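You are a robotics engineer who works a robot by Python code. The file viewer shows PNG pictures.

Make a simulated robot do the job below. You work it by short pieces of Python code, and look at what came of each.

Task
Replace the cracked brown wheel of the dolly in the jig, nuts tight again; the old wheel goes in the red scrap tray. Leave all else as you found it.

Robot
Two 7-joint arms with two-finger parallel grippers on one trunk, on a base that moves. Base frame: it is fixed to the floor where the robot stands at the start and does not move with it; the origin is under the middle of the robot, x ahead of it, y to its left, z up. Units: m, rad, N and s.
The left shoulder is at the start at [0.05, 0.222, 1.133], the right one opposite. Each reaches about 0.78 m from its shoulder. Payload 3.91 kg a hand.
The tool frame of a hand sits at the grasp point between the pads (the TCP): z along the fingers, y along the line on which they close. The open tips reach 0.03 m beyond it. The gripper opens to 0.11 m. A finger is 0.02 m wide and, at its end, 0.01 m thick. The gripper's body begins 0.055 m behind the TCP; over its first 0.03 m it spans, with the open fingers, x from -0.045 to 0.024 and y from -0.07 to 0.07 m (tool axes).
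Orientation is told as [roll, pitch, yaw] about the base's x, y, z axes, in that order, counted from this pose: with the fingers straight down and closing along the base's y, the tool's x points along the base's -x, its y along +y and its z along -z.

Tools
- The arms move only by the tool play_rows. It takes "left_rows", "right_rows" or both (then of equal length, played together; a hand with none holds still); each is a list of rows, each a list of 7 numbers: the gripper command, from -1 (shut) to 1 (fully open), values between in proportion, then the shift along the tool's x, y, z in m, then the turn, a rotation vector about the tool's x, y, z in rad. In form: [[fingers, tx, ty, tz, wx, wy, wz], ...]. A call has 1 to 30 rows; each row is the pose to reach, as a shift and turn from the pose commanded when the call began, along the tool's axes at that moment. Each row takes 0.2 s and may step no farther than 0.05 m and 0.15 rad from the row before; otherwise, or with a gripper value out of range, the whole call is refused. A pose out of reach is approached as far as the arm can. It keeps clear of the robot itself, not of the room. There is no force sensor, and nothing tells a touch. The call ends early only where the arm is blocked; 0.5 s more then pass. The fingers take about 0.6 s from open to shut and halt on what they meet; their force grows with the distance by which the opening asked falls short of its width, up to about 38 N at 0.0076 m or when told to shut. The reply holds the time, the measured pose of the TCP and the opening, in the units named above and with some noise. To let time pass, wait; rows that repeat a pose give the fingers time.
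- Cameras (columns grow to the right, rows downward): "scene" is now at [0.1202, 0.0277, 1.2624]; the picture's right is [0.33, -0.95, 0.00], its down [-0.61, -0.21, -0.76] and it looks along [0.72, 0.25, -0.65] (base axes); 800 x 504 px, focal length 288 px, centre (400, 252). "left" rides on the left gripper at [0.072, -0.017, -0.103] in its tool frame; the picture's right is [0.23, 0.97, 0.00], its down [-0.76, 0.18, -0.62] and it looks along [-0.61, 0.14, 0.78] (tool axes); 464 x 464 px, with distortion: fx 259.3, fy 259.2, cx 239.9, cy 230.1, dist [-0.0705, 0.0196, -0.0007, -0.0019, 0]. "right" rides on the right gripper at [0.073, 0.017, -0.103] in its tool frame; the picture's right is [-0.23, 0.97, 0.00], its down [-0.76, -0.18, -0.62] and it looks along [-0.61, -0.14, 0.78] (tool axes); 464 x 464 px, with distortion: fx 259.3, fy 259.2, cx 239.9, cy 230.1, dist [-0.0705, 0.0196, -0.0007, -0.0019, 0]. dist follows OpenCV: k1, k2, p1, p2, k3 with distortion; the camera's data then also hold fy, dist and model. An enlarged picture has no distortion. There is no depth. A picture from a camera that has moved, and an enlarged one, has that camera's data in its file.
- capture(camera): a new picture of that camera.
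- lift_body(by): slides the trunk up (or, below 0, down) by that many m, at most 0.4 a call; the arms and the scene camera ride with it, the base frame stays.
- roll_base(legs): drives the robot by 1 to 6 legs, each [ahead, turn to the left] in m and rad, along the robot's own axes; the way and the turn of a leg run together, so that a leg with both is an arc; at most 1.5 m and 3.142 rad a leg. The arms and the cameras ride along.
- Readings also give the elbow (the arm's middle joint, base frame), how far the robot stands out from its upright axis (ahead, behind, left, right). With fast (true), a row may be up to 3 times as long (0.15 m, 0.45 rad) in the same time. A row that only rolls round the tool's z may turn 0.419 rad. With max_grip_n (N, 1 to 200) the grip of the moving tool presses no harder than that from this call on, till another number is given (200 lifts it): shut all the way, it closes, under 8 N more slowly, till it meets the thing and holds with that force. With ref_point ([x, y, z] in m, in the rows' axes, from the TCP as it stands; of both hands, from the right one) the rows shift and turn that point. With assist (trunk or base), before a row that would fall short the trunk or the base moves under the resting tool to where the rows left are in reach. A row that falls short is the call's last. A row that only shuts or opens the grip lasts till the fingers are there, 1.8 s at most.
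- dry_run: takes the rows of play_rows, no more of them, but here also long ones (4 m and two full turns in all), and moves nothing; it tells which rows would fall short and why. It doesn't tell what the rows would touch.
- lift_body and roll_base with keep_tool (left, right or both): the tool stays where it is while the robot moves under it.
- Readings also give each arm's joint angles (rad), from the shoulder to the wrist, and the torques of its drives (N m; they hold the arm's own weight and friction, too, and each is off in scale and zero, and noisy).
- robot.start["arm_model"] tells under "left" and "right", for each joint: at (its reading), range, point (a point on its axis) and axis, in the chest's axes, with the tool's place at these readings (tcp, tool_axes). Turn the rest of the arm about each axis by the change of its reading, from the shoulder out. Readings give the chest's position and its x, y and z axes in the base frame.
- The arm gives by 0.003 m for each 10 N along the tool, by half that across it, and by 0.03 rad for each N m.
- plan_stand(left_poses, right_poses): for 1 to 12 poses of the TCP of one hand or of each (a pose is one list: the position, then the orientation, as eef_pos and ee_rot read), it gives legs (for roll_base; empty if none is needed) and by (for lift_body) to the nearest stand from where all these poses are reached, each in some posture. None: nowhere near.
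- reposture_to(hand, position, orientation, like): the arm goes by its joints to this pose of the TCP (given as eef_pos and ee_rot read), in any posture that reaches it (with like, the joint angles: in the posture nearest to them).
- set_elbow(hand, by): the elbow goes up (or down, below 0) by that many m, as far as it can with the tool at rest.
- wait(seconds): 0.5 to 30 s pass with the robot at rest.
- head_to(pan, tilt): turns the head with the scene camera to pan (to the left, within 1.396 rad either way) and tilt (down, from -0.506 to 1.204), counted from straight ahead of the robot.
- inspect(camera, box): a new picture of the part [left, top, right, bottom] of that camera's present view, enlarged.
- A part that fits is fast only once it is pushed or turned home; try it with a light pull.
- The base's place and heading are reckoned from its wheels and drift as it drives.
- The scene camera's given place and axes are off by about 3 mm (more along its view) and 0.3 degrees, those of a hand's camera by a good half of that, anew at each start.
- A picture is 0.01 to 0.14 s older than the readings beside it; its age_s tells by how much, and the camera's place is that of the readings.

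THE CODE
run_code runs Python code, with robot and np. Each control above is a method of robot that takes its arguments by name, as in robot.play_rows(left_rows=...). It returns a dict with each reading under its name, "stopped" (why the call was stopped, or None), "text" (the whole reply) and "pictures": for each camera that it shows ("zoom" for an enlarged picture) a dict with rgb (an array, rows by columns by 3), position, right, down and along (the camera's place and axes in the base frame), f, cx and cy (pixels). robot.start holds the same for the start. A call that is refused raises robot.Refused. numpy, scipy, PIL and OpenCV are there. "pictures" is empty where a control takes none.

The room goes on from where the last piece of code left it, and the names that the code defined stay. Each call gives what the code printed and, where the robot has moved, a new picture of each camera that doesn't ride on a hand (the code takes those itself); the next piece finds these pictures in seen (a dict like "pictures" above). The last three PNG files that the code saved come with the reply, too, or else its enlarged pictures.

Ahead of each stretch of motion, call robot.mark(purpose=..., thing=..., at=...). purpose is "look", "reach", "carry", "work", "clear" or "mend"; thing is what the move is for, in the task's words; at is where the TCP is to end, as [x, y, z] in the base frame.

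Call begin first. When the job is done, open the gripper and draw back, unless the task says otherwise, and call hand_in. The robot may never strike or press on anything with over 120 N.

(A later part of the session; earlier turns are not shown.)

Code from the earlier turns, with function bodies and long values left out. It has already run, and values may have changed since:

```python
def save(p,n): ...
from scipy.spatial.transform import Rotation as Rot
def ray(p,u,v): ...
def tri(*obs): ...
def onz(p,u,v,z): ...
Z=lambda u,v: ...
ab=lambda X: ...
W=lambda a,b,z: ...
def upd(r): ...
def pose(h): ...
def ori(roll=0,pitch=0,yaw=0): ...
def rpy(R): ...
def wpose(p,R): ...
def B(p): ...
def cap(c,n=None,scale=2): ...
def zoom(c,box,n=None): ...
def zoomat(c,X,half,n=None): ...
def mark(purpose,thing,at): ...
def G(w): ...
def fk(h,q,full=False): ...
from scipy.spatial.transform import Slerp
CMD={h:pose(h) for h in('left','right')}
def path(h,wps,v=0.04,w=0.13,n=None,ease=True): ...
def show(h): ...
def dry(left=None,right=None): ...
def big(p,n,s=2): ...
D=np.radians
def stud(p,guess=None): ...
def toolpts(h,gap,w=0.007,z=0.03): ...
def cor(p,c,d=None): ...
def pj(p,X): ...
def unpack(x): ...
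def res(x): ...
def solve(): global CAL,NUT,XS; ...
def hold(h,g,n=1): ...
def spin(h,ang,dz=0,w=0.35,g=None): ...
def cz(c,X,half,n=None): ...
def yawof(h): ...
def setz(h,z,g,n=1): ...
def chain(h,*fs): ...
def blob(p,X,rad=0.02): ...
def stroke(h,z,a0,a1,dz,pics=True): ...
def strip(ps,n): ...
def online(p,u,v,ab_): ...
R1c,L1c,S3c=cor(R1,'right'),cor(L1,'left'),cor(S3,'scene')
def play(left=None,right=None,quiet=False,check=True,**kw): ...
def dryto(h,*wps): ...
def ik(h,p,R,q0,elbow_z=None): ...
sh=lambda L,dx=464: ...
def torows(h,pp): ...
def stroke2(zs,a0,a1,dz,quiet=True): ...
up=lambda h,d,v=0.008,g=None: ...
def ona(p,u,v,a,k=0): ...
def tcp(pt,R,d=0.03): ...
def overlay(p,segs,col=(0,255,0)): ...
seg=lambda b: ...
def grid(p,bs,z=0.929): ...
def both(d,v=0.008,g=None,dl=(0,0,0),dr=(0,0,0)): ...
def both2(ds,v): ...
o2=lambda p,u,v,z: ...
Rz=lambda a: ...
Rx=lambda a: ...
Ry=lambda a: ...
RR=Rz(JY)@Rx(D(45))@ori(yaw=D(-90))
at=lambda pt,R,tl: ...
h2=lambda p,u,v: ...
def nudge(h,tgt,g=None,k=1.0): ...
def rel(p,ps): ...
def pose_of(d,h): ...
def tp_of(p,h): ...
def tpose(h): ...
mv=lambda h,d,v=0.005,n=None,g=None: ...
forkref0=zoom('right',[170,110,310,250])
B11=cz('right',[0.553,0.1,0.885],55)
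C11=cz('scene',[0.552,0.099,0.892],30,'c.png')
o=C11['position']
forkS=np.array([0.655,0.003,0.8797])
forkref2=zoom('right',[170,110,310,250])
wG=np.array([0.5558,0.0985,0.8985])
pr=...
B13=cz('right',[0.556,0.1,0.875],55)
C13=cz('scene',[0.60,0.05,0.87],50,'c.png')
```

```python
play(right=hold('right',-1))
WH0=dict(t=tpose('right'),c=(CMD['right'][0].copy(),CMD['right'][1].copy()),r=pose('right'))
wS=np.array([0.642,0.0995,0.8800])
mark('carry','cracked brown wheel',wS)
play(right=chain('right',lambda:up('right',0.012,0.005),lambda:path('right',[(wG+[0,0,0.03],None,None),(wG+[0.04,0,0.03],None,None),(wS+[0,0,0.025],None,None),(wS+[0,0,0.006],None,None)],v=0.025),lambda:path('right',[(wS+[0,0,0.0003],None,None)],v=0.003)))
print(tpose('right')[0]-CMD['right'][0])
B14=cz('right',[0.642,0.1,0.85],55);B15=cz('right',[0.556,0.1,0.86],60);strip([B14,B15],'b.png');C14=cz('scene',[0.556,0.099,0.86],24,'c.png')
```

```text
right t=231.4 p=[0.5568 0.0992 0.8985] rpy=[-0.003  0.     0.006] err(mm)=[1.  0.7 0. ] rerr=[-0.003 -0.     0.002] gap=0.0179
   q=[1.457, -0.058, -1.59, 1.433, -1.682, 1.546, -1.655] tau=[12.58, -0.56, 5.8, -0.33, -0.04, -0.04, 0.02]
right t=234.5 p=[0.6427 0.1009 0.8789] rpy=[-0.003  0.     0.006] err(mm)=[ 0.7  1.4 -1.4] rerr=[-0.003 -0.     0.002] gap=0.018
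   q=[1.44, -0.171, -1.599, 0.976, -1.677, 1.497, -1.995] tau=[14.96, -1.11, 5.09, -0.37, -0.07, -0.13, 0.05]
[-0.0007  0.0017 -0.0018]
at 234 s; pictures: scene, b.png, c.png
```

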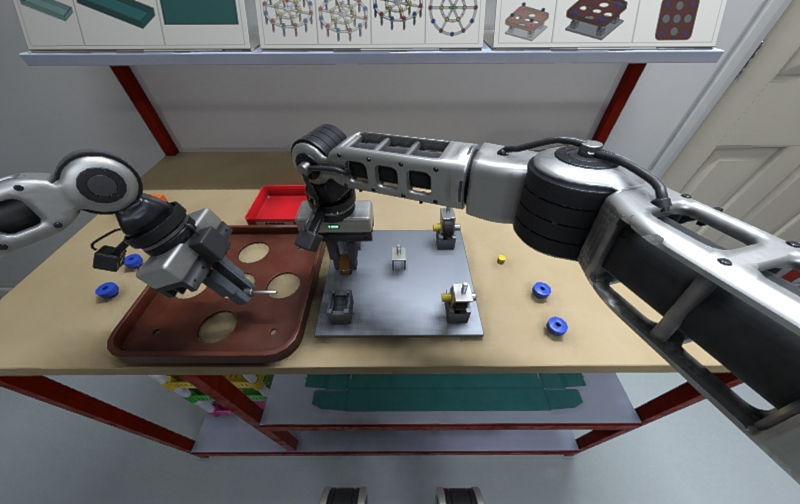

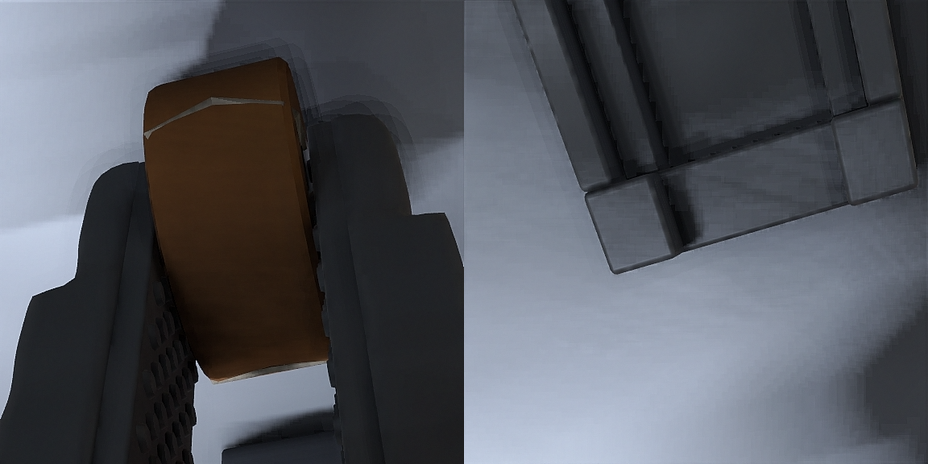

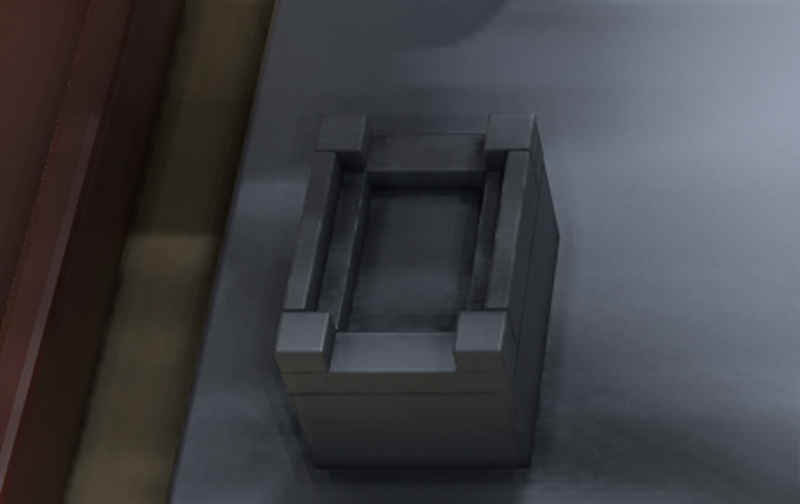

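```python
play(right=path('right',[(wS+[0,0,-0.003],None,None)],v=0.002))
print(tpose('right')[0]-CMD['right'][0])
Cw=cz('scene',[0.814,-0.37,0.84],16,'c.png')
```

```text
right t=235.2 p=[0.6419 0.1002 0.8757] rpy=[-0.003  0.     0.006] err(mm)=[-0.1  0.7 -1.3] rerr=[-0.003 -0.     0.002] gap=0.018
   q=[1.435, -0.173, -1.6, 0.972, -1.679, 1.492, -1.997] tau=[14.72, -1.05, 4.97, -0.17, -0.09, -0.21, 0.02]
[ 0.0011  0.0006 -0.0015]
at 235 s; pictures: scene, c.png
```

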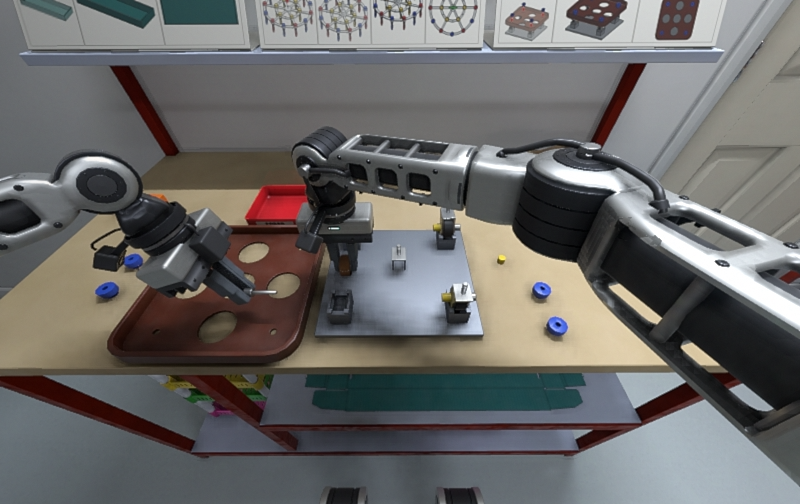

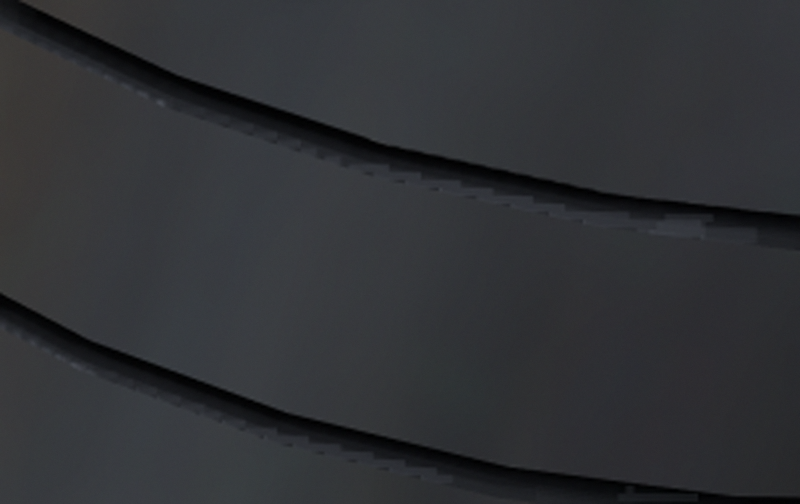

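```python
print('cradle foot',ona(C14,420,466,0.534),'low wall',ona(C14,400,372,0.534),'post',ona(C14,480,351,0.534))
Cf=cz('scene',[0.655,0.003,0.86],20,'a.png');Cw=cz('scene',[0.642,0.1,0.85],20,'c.png')
print('fork foot',ona(C13,514,211,0.6465),'top front',ona(C13,543,160,0.6355),'stud',ona(C13,542,89,0.649))
Bw=cz('right',[0.642,0.1,0.84],40,'b.png')
```

```text
cradle foot [0.534  0.1001 0.8302] low wall [0.534  0.0989 0.8578] post [0.534  0.086  0.8637]
fork foot [0.6465 0.0158 0.8336] top front [0.6355 0.0045 0.8742] stud [0.649  0.0048 0.8961]
at 235 s; pictures: a.png, c.png, b.png
```

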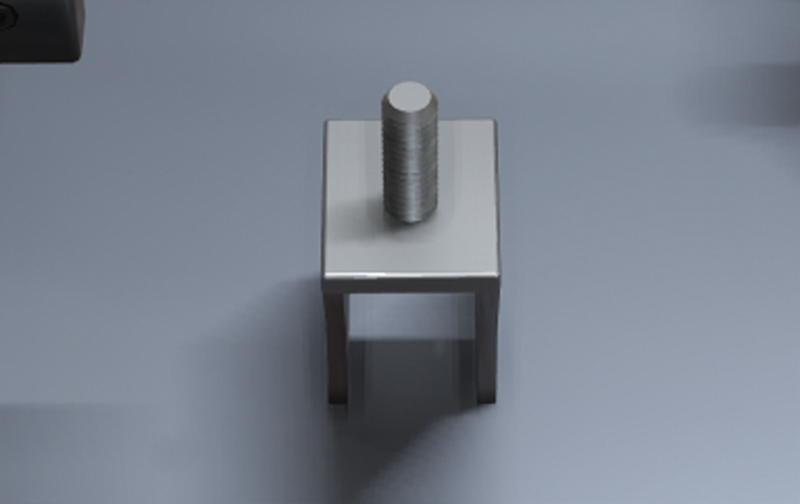

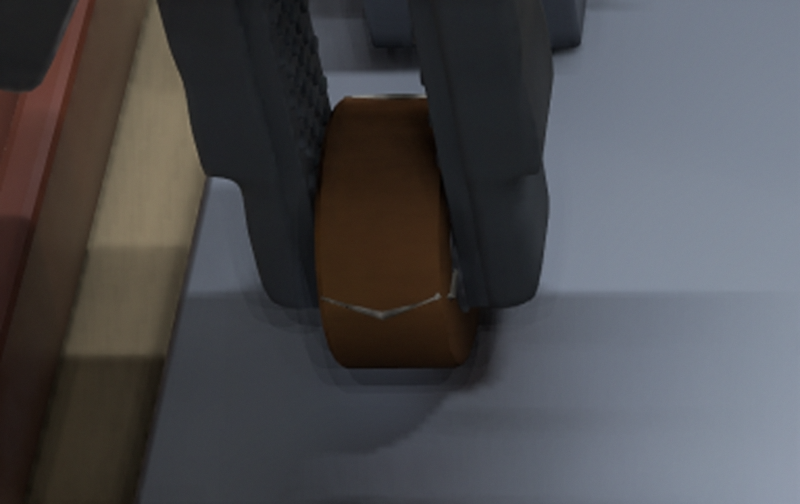

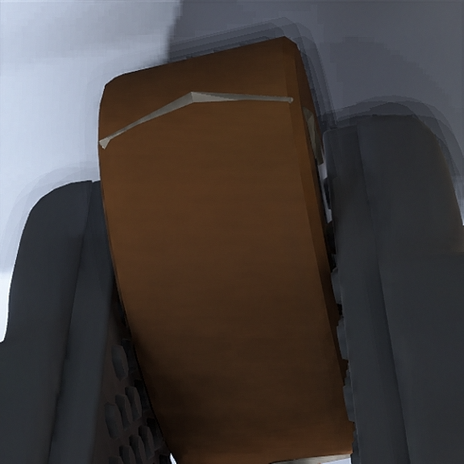

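```python
play(right=path('right',[(wS+[0,0,-0.0052],None,None)],v=0.002))
print(tpose('right')[0]-CMD['right'][0])
```

```text
right t=235.8 p=[0.6421 0.0988 0.8739] rpy=[-0.003  0.     0.006] err(mm)=[ 0.1 -0.7 -0.9] rerr=[-0.003 -0.     0.002] gap=0.018
   q=[1.433, -0.169, -1.602, 0.976, -1.681, 1.491, -1.995] tau=[13.84, -1.24, 4.72, -0.22, -0.01, -0.27, -0.02]
[-0.0002  0.     -0.0003]
at 236 s; pictures: scene
```

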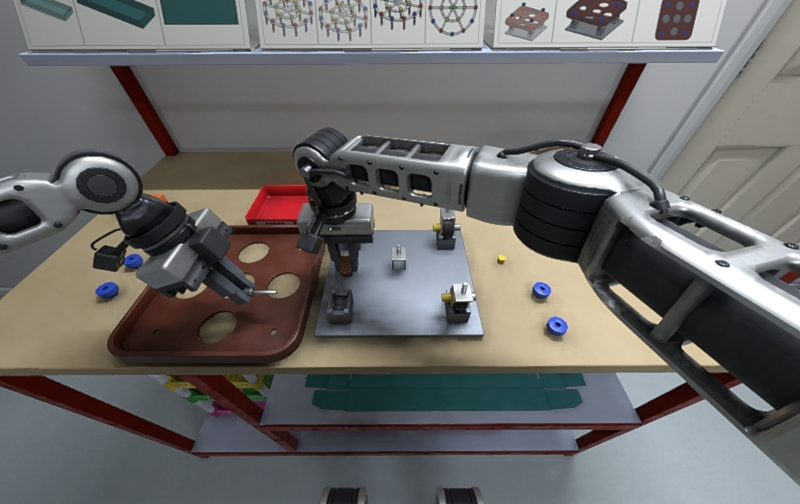

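```python
print(onz(S3c,558,228,0.8455),onz(S3c,572,262,0.8275),onz(S3c,652,231,0.8275))
nw=onz(S3c,558,228,0.8455)
RW=ori(pitch=D(-45),yaw=D(10));fw=Rz(D(10))@np.array([1.,0,0])
def wheelgrip(c,zb): return at(np.r_[c[:2],zb+0.0025]-fw*0.003,RW,[0.01,0,0.03])
wN=wheelgrip(nw,0.8275);preW=wN-RW[:,2]*0.04+[0,0,0.008]
mark('clear','cracked brown wheel',CMD['right'][0]+[0,0,0.08])
play(right=setz('right',0.875,G(0.036)),quiet=True)
pr=path('right',[([0.642,0.0995,0.93],None,None),([0.642,0.06,0.975],None,None),([0.68,-0.17,0.975],ori(pitch=D(-25),yaw=D(5)),G(0.064)),(preW+[-0.015,0.01,0.025],RW,None),(preW,None,None)],v=0.045,w=0.14)
mark('reach','new wheel',wN)
play(right=pr)
B16=cz('right',[nw[0],nw[1],0.837],50);big(B16,'b.png');C16=cz('scene',[0.642,0.1,0.85],24,'c.png')
```

```text
[ 0.8149 -0.3606  0.8455] [ 0.7226 -0.36    0.8275] [ 0.8263 -0.5937  0.8275]
right t=239.9 p=[ 0.772  -0.3662  0.8937] rpy=[-0.006 -0.78   0.175] err(mm)=[ 1.9  2.3 -0.9] rerr=[-0.005  0.005 -0.004] gap=0.0639
   q=[1.302, 1.086, -1.524, 1.463, -1.941, 0.614, -2.775] tau=[12.09, 2.74, 6.88, 0.17, -0.23, -0.61, 0.04]
at 240 s; pictures: scene, b.png, c.png
```

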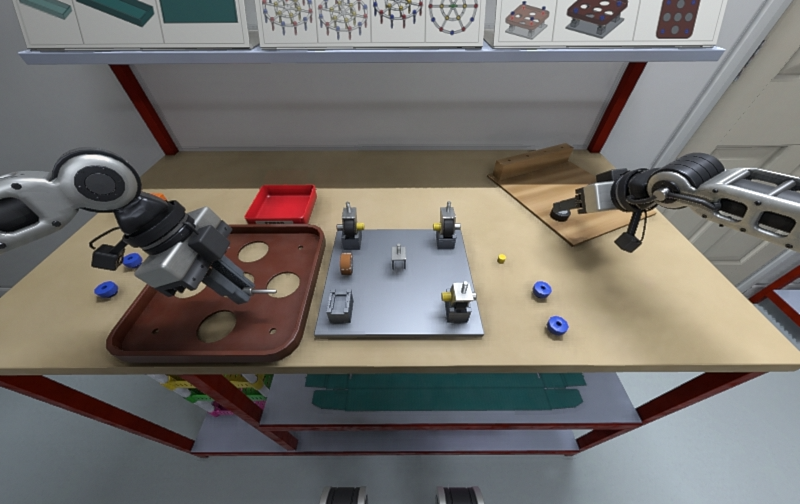

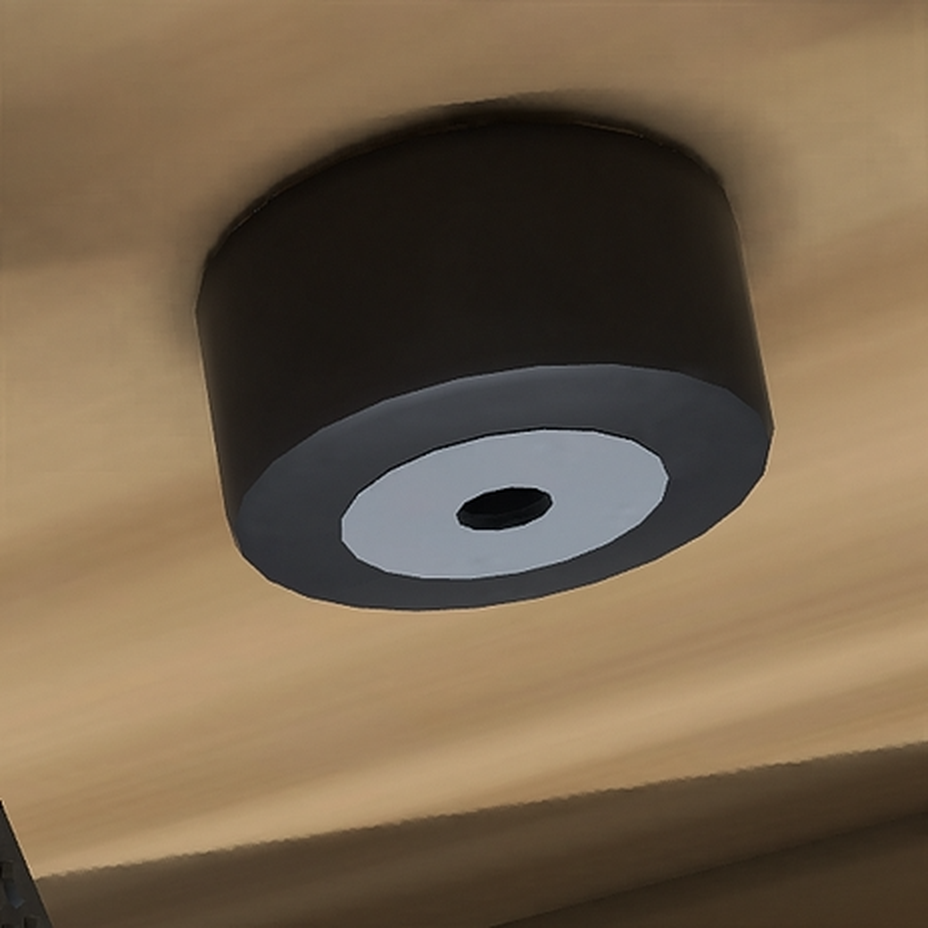

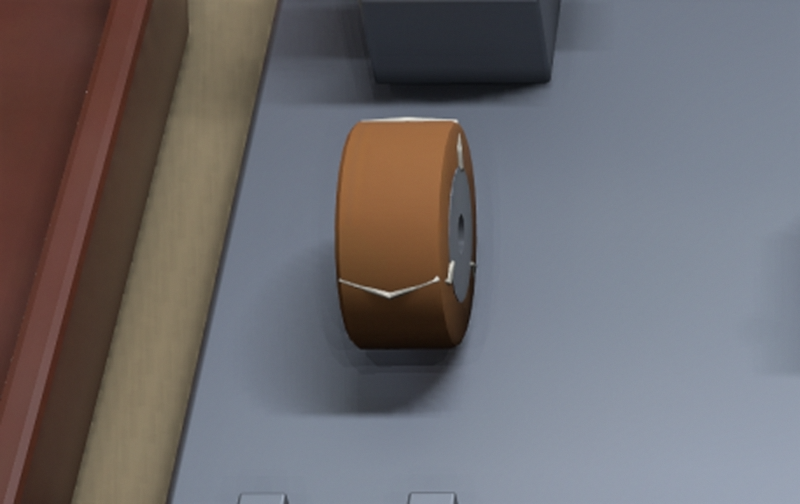

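```python
C17=cz('scene',[nw[0],nw[1],0.84],16,'c.png')
print(tri(h2(B16,505,508),(S3c,558,228)))
for z in(0.844,0.847,0.85):
    a1=onz(*h2(B16,237,552),z);a2=onz(*h2(B16,773,440),z);print(z,onz(*h2(B16,505,508),z),np.linalg.norm(a1-a2),np.linalg.norm(onz(*h2(B16,458,518),z)-onz(*h2(B16,552,498),z)))
```

```text
(array([ 0.8145, -0.3602,  0.8448]), array([0.0009, 0.0009]))
0.844 [ 0.8141 -0.3599  0.844 ] 0.040460906484382074 0.007191308662067659
0.847 [ 0.8071 -0.3604  0.847 ] 0.03877821741495542 0.006892236359147138
0.85 [ 0.8001 -0.3609  0.85  ] 0.03709552834552877 0.0065931640562266495
at 240 s; pictures: c.png
```

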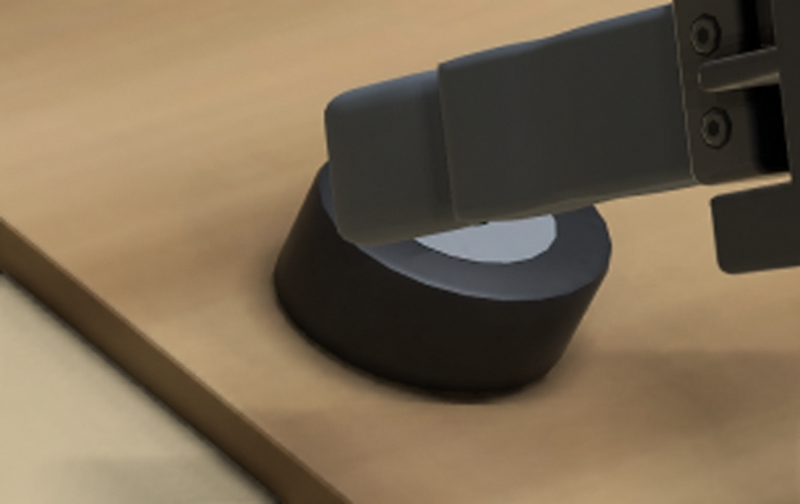

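```python
nw=np.array([0.813,-0.3602,0.8447]);wN=wheelgrip(nw,0.8267)+[0,-0.0008,0.0005]
mark('reach','new wheel',wN)
play(right=path('right',[(wN,None,G(0.054))],v=0.011))
print(tpose('right')[0]-CMD['right'][0])
B17=cz('right',[nw[0],nw[1],0.837],65);C18=cz('scene',[nw[0],nw[1],0.84],18,'c.png')
P,R=tpose('right')
def circ(c,ax,r,n=40):
    ax=np.array(ax,float);u=np.cross(ax,[1,0.1,0.3]);u/=np.linalg.norm(u);v=np.cross(ax,u);t=np.linspace(0,2*np.pi,n)
    return np.array(c)+r*(np.outer(np.cos(t),u)+np.outer(np.sin(t),v))
big(overlay(B17,[circ(nw,[0,0,1],0.02),[nw]]),'b.png')
```

```text
right t=241.4 p=[ 0.7964 -0.3617  0.8582] rpy=[-0.005 -0.779  0.184] err(mm)=[0.3 2.3 0.2] rerr=[-0.005  0.006  0.006] gap=0.0538
   q=[1.272, 0.965, -1.58, 1.281, -1.887, 0.515, -2.841] tau=[13.41, 2.52, 6.11, -0.38, -0.21, -0.76, 0.09]
[ 0.0002  0.0023 -0.0007]
at 241 s; pictures: scene, c.png, b.png
```

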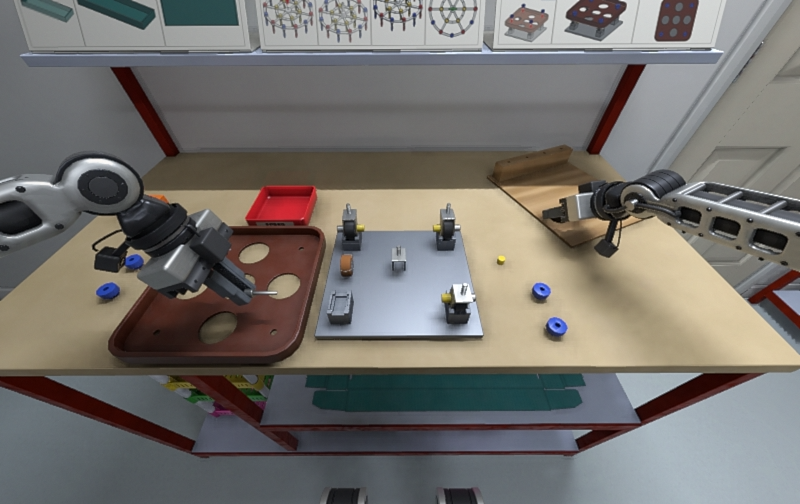

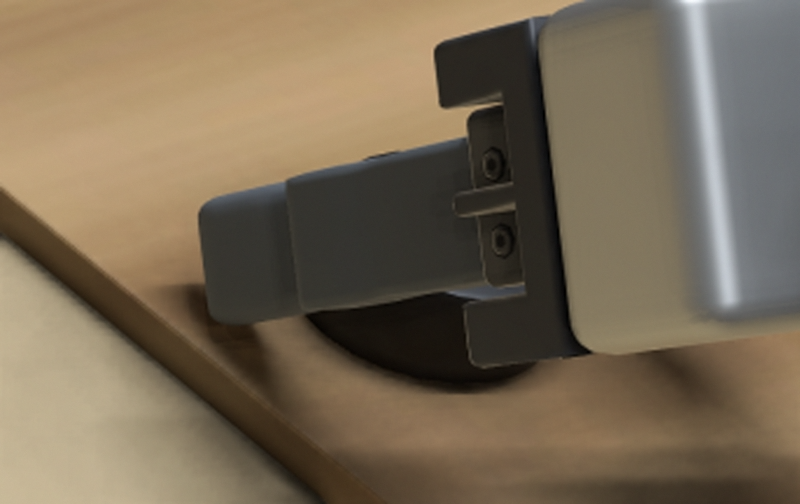

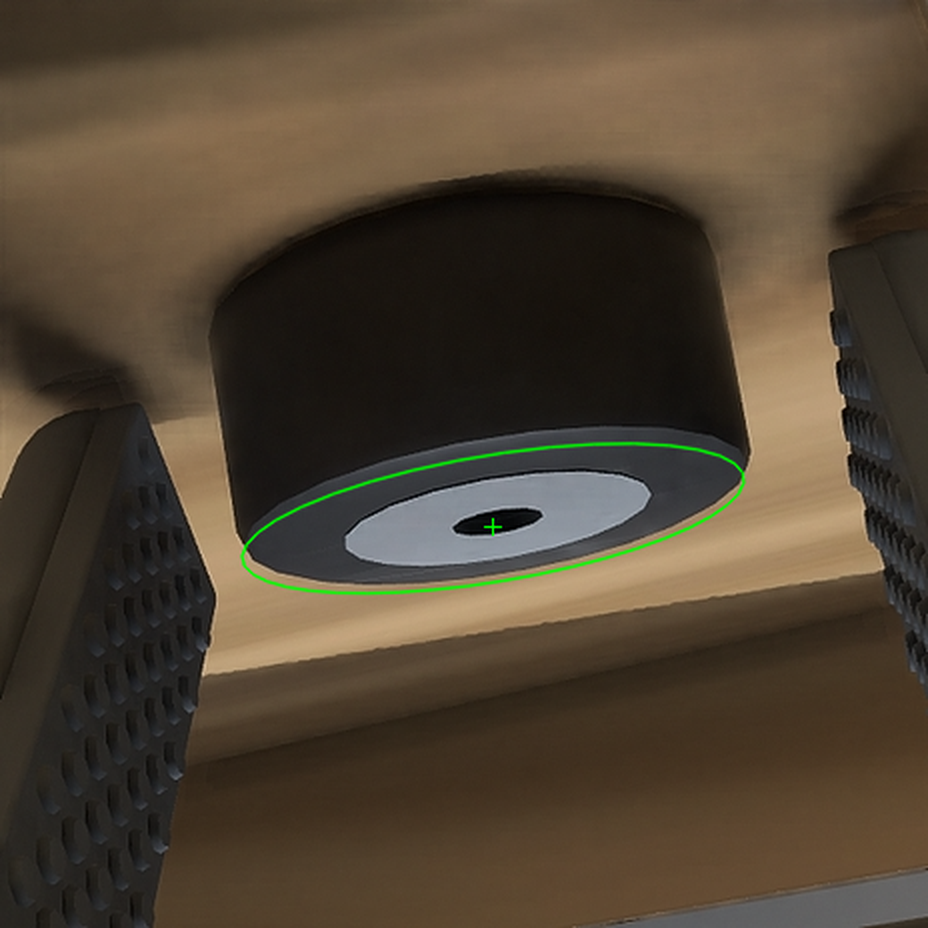

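```python
play(right=[(CMD['right'][0]+[0,-0.0006,0],RW,-1)])
B18=cz('right',[nw[0],nw[1],0.837],65)
P,R=tpose('right');wc_t=R.T@(nw+[0,0,-0.009]-P);wc_t[1]=0;wa_t=R.T@np.array([0,0,1.]);print(wc_t,wa_t)
WC=np.array([0.5560,0.0990,0.873])
wP=at(WC,RR,wc_t);print(wP)
Rm=Slerp([0,1],Rot.from_matrix([RW,RR]))
pr=path('right',[(CMD['right'][0]+[0,0,0.03],None,None),([0.74,-0.28,0.97],Rm(0.3).as_matrix(),None),([0.62,-0.06,0.99],Rm(0.8).as_matrix(),None),(wP+[0.005,-0.015,0.075],RR,None),(wP+[0,0,0.022],None,None)],w=0.14,v=0.04)
mark('carry','new wheel',wP)
play(right=pr)
B19=cz('right',[0.556,0.099,0.875],65);C19=cz('scene',[0.556,0.099,0.878],26,'c.png');strip([B18,B19],'b.png')
```

```text
right t=242.2 p=[ 0.7962 -0.3621  0.8587] rpy=[-0.006 -0.78   0.179] err(mm)=[0.1 2.5 0.7] rerr=[-0.005  0.005  0.   ] gap=0.0385
   q=[1.271, 0.965, -1.58, 1.283, -1.897, 0.515, -2.829] tau=[13.33, 2.42, 6.46, -0.56, -0.1, -0.76, -0.02]
[0.0032 0.     0.0272] [-0.7022 -0.0062 -0.7119]
[0.5561 0.0775 0.8899]
right t=246.6 p=[0.5557 0.0812 0.9115] rpy=[-0.003  0.78  -1.565] err(mm)=[-0.4  3.7 -0.4] rerr=[-0.005  0.002  0.004] gap=0.0385
   q=[1.286, 0.442, -1.532, 1.836, -1.655, 0.794, -0.264] tau=[12.52, -0.02, 6.96, 0.56, 0.0, -0.78, 0.05]
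at 247 s; pictures: scene, c.png, b.png
```

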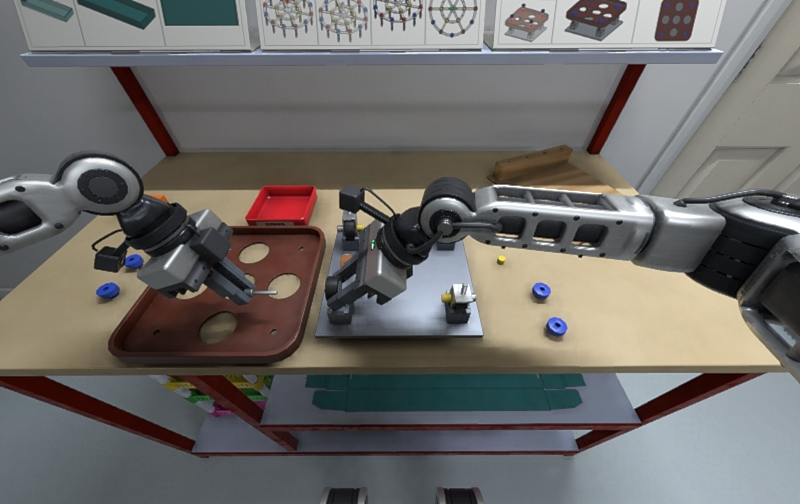

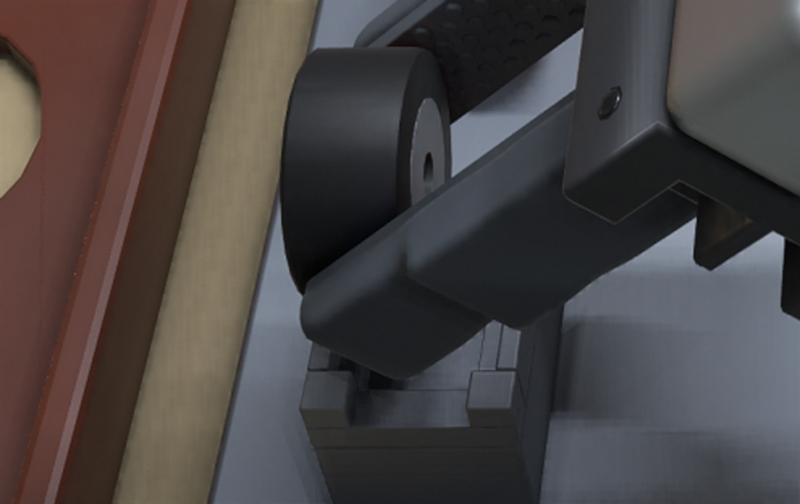

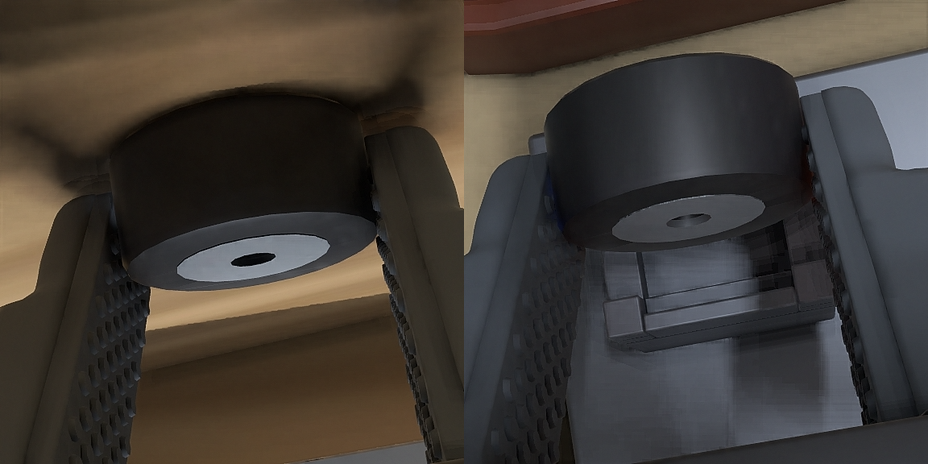

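```python
def sync(h,k=0.7):
    P1,R1_=tpose(h);P2,R2_=pose(h);Pm=(P1+P2)/2;Rm_=Rot.from_matrix([R1_,R2_]).mean().as_matrix()
    p,R=CMD[h];e=Rot.from_matrix(Rm_@R.T).as_rotvec()
    CMD[h]=(p+k*(Pm-p),Rot.from_rotvec(k*e).as_matrix()@R);print('sync',h,np.round((Pm-p)*1000,1),np.round(e,4))
hub=tri((B19,224,221),(C19,429,167));print('hub',hub)
P,R=tpose('right');print('pred centre',P+R@wc_t,'axis',R@wa_t)
print('R cam posts',[onz(B19,*uv,0.8638) for uv in[(140,303),(144,337),(176,331),(172,298),(368,300),(333,306)]])
print('scene posts',[onz(C19,*uv,0.8638) for uv in[(472,371),(515,371),(513,408),(469,408),(307,371),(353,371),(348,409),(301,409)]])
Bz=cz('right',[0.556,0.095,0.885],45);big(Bz,'b.png')
```

```text
hub (array([0.556 , 0.0934, 0.8982]), array([0.0004, 0.0004]))
pred centre [0.556  0.1025 0.895 ] axis [ 0.001  -0.9999  0.0108]
R cam posts [array([0.5331, 0.0887, 0.8638]), array([0.5329, 0.0819, 0.8638]), array([0.5394, 0.082 , 0.8638]), array([0.5396, 0.0885, 0.8638]), array([0.5764, 0.0814, 0.8638]), array([0.5698, 0.0814, 0.8638])]
scene posts [array([0.5407, 0.0898, 0.8638]), array([0.5407, 0.0829, 0.8638]), array([0.5338, 0.0823, 0.8638]), array([0.5338, 0.0894, 0.8638]), array([0.5407, 0.1167, 0.8638]), array([0.5407, 0.1092, 0.8638]), array([0.5336, 0.1088, 0.8638]), array([0.5336, 0.1164, 0.8638])]
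at 247 s; pictures: b.png
```

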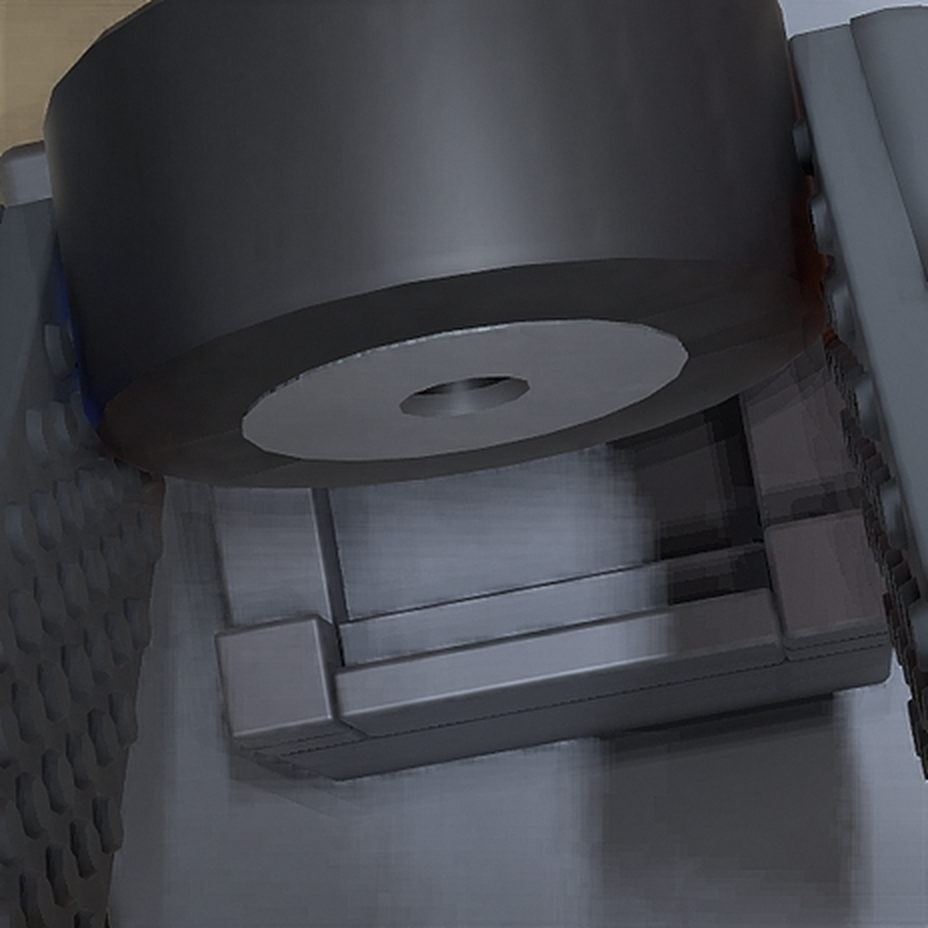

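```python
play(right=path('right',[(CMD['right'][0]+[-0.0009,-0.0037,-0.006],None,None),(CMD['right'][0]+[-0.0009,-0.0037,-0.0125],None,None)],v=0.004))
B20=cz('right',[0.556,0.095,0.875],55);C20=cz('scene',[0.556,0.099,0.872],22,'c.png');big(B20,'b.png')
P,R=tpose('right');print('pred centre',P+R@wc_t)
```

```text
right t=247.8 p=[0.5541 0.0754 0.8992] rpy=[ 0.001  0.782 -1.563] err(mm)=[-1.1  1.6 -0.2] rerr=[-0.003 -0.001  0.003] gap=0.0385
   q=[1.264, 0.461, -1.543, 1.84, -1.665, 0.778, -0.284] tau=[12.21, 0.04, 6.44, 1.32, 0.07, -0.88, -0.01]
pred centre [0.5566 0.0972 0.8831]
at 248 s; pictures: scene, c.png, b.png
```

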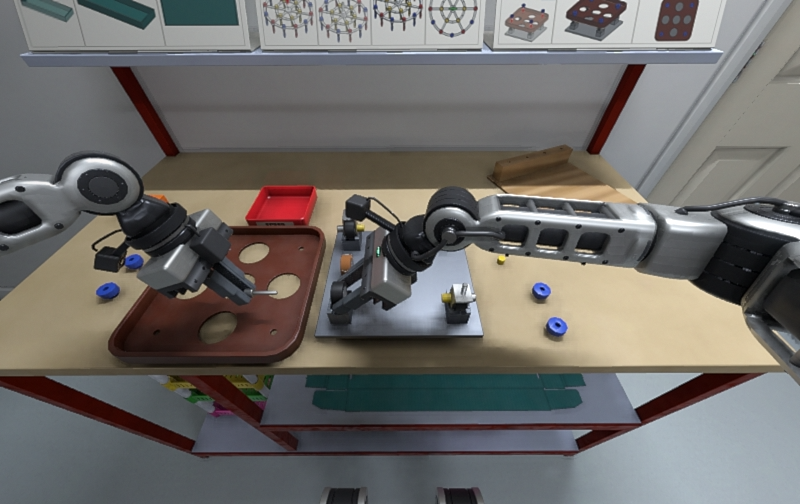

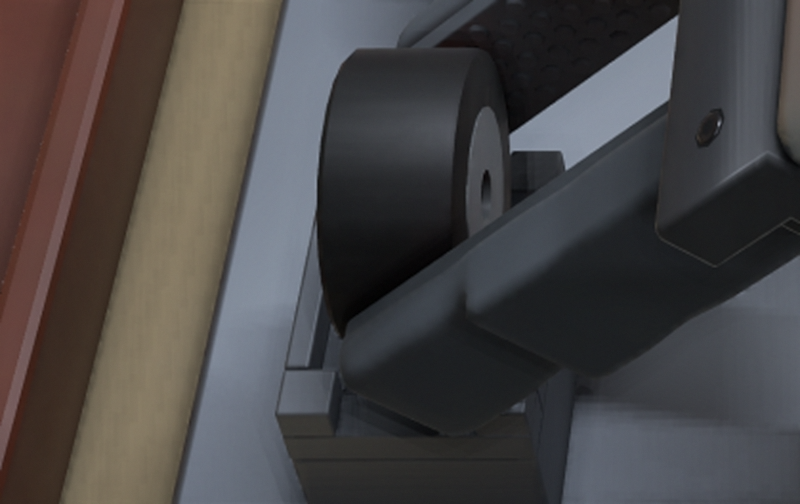

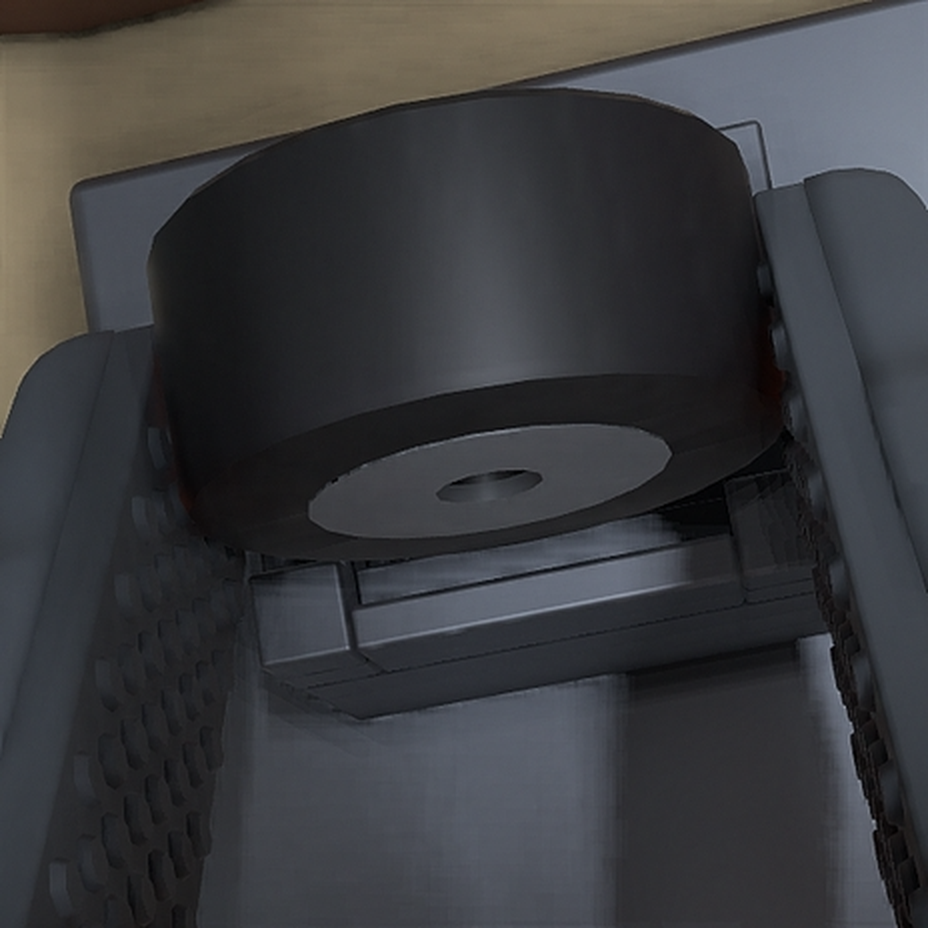

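```python
print('hub',tri(h2(B20,490,486),(C20,486,189)))
for z in(0.883,0.885): print('hub R',onz(*h2(B20,490,486),z))
print('R posts',[onz(*h2(B20,*uv),0.8638) for uv in[(250,580),(338,565),(350,650),(263,666),(724,481),(742,570)]])
print('hub S',ona(C20,486,189,0.5555),'left edge',ona(C20,318,200,0.5555-0.011))
print('S posts',[onz(C20,*uv,0.8638) for uv in[(284,369),(336,369),(330,413),(277,413),(560,152)]])
```

```text
hub (array([0.5565, 0.0883, 0.884 ]), array([0., 0.]))
hub R [0.5564 0.0886 0.883 ]
hub R [0.5566 0.0881 0.885 ]
R posts [array([0.5347, 0.0896, 0.8638]), array([0.5417, 0.0895, 0.8638]), array([0.5416, 0.0828, 0.8638]), array([0.5347, 0.0828, 0.8638]), array([0.5717, 0.0903, 0.8638]), array([0.5719, 0.0834, 0.8638])]
hub S [0.5555 0.0879 0.8855] left edge [0.5445 0.1066 0.8983]
S posts [array([0.5409, 0.1168, 0.8638]), array([0.5409, 0.1097, 0.8638]), array([0.5339, 0.1093, 0.8638]), array([0.5339, 0.1165, 0.8638]), array([0.5777, 0.0832, 0.8638])]
at 248 s; pictures: none, as the robot has not moved
```

```python
p0=CMD['right'][0].copy()
play(right=path('right',[(p0+[0,0.0018,-0.0005],None,None),(p0+[0,0.0018,-0.0085],None,None)],v=0.002))
B21=cz('right',[0.556,0.095,0.872],55);C21=cz('scene',[0.556,0.099,0.87],22,'c.png');big(B21,'b.png')
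P,R=tpose('right');print('pred centre',P+R@wc_t)
```

```text
right t=249.1 p=[0.5544 0.0768 0.8944] rpy=[-0.001  0.785 -1.563] err(mm)=[-0.8  1.2  3.5] rerr=[-0.     0.001  0.005] gap=0.0385
   q=[1.25, 0.454, -1.548, 1.827, -1.67, 0.77, -0.295] tau=[10.35, 0.65, 4.54, -0.53, -0.27, -0.42, -0.1]
pred centre [0.5551 0.0986 0.8759]
at 249 s; pictures: scene, c.png, b.png
```

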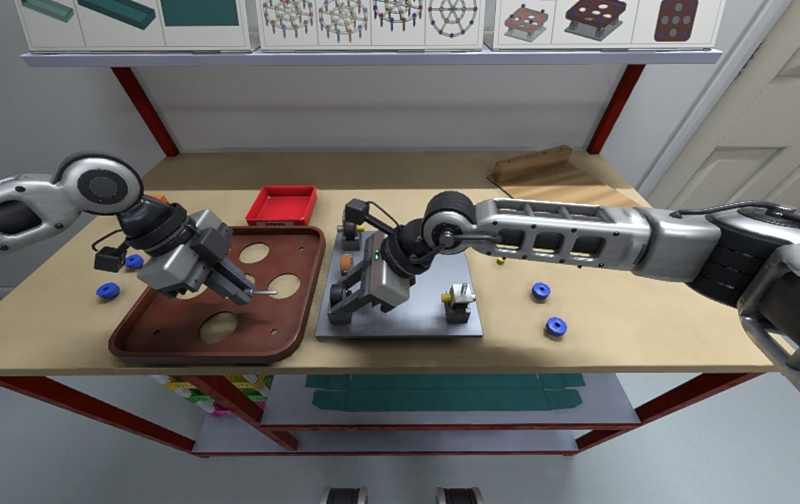

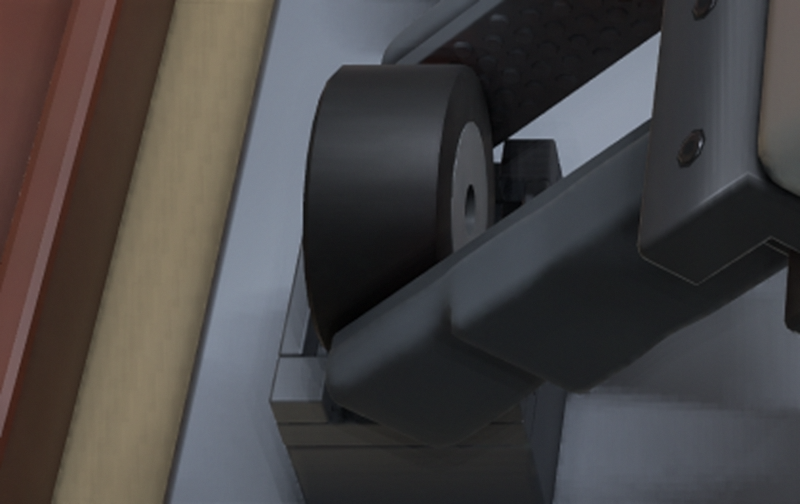

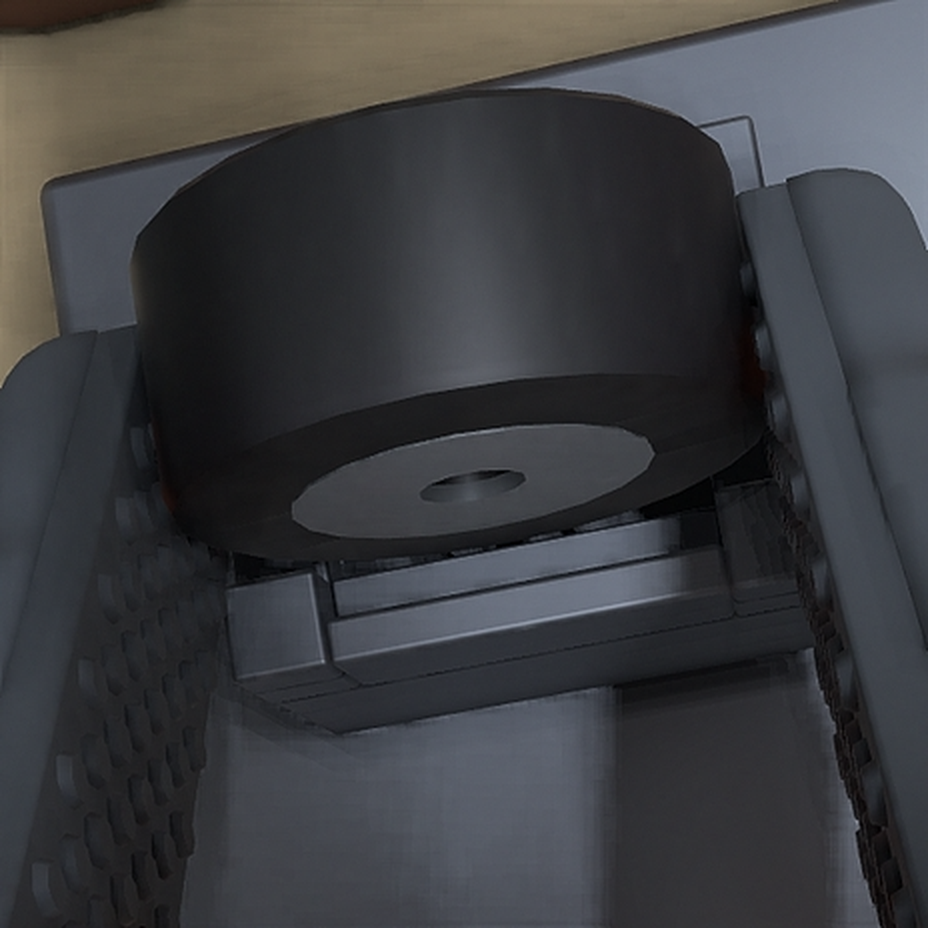

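```python
print('hub',tri(h2(B21,472,485),(C21,469,202)))
print('R posts',[onz(*h2(B21,*uv),0.8638) for uv in[(226,592),(315,571),(325,662),(237,680),(714,486)]])
print('S posts',[onz(C21,*uv,0.8638) for uv in[(279,356),(271,401),(323,401),(555,140),(508,140)]])
P,R=tpose('right');print('C1',P+R@[0.01,0,0.029],'C2',P+R@[-0.01,0,0.029])
# old wheel's hub for comparison
print('old hub',ona(C11,479,282,0.5562),ona(C13,270,350,0.5562),'new',ona(C21,469,202,0.5555))
```

```text
hub (array([0.5553, 0.0896, 0.8798]), array([0.0005, 0.0005]))
R posts [array([0.5341, 0.0887, 0.8638]), array([0.5409, 0.089 , 0.8638]), array([0.5407, 0.0822, 0.8638]), array([0.534 , 0.0821, 0.8638]), array([0.5705, 0.0897, 0.8638])]
S posts [array([0.5409, 0.1167, 0.8638]), array([0.5338, 0.1165, 0.8638]), array([0.5338, 0.1094, 0.8638]), array([0.5777, 0.083 , 0.8638]), array([0.5777, 0.0899, 0.8638])]
C1 [0.555  0.1047 0.8794] C2 [0.5551 0.0906 0.8653]
old hub [0.5562 0.0902 0.8746] [0.5562 0.0902 0.8722] new [0.5555 0.0902 0.8796]
at 249 s; pictures: none, as the robot has not moved
```

```python
mark('carry','new wheel',CMD['right'][0]+[0,0,0.002])
p0=CMD['right'][0].copy()
play(right=[(p0+[0,0,0.0022],CMD['right'][1],-1),(p0+[0,0,0.0022],CMD['right'][1],G(0.044)),(p0+[0,0,0.0025],CMD['right'][1],G(0.05))])
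B22=cz('right',[0.556,0.095,0.872],55);C22=cz('scene',[0.556,0.099,0.87],22,'c.png');big(B22,'b.png')
```

```text
right t=250.4 p=[0.5556 0.0774 0.8925] rpy=[-0.005  0.783 -1.571] err(mm)=[ 0.4  1.8 -0.9] rerr=[-0.002  0.004 -0.001] gap=0.0504
   q=[1.248, 0.454, -1.548, 1.826, -1.676, 0.766, -0.29] tau=[12.31, -0.31, 6.46, 1.07, 0.08, -0.75, 0.06]
at 250 s; pictures: scene, c.png, b.png
```

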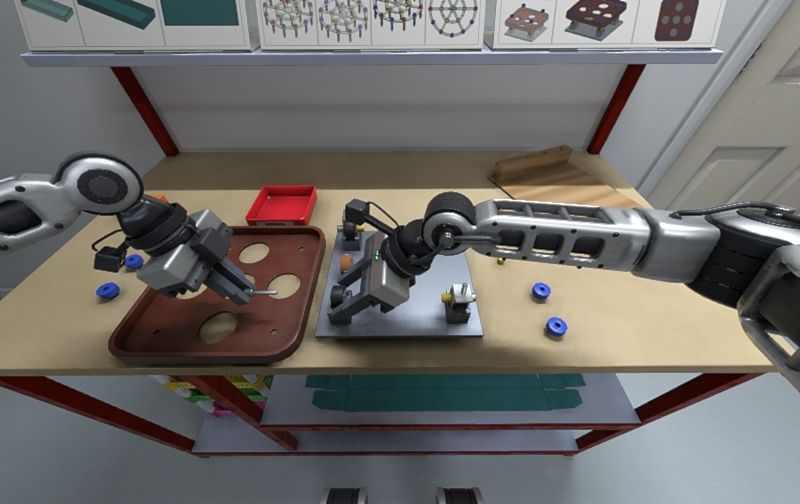

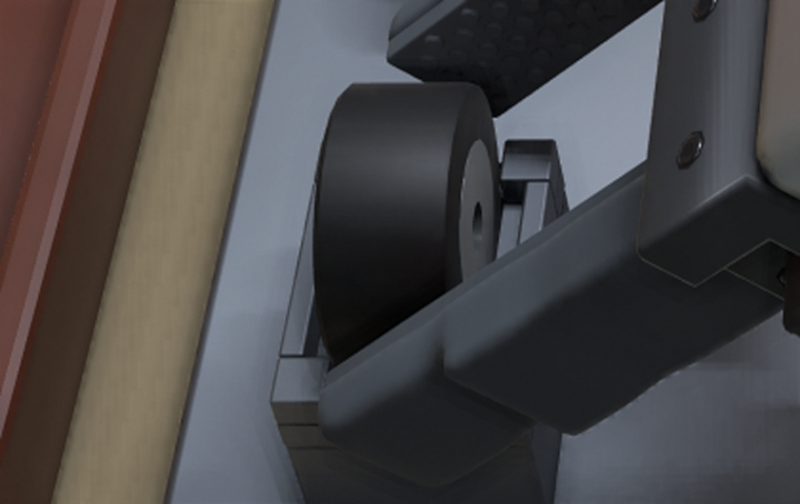

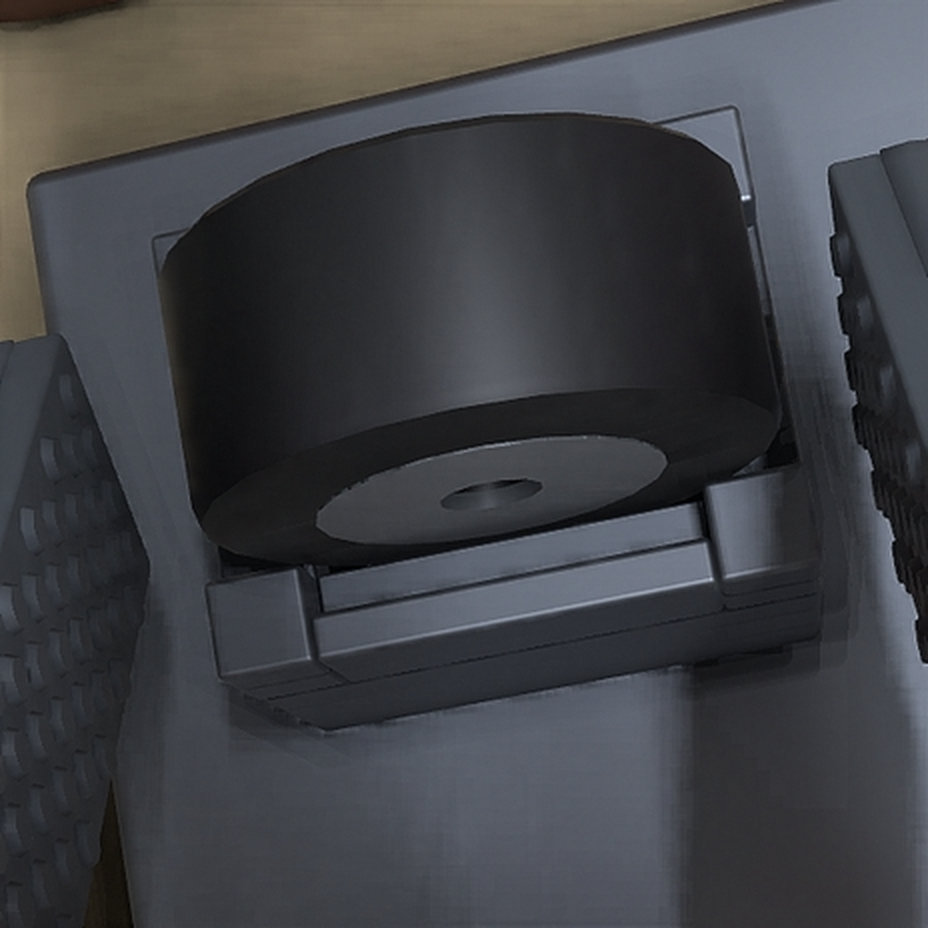

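```python
print('hub',tri(h2(B22,491,495),(C22,478,219)))
print('hub R',onz(*h2(B22,491,495),0.874))
print('R posts',[onz(*h2(B22,*uv),0.8638) for uv in[(206,586),(305,568),(313,655),(705,487),(722,578)]])
print('scene',ona(C22,478,219,0.5562),ona(C22,478,219,0.5575))
o=C22['position']
for im,v in((C22,83),(C11,182)):
    _,d=ray(im,420,v);n=np.array([-d[2],0,d[0]]);n/=np.linalg.norm(n);print('r',(np.array([0.5562,0.1,0.873])-im['position'])@n)
```

```text
hub (array([0.5563, 0.0896, 0.8747]), array([0.0002, 0.0002]))
hub R [0.5562 0.0896 0.874 ]
R posts [array([0.533 , 0.0895, 0.8638]), array([0.5406, 0.0894, 0.8638]), array([0.5402, 0.0829, 0.8638]), array([0.5704, 0.0896, 0.8638]), array([0.5704, 0.0829, 0.8638])]
scene [0.5562 0.0898 0.8749] [0.5575 0.0902 0.873 ]
r -0.019866475496827667
r -0.01982723094114041
at 250 s; pictures: none, as the robot has not moved
```

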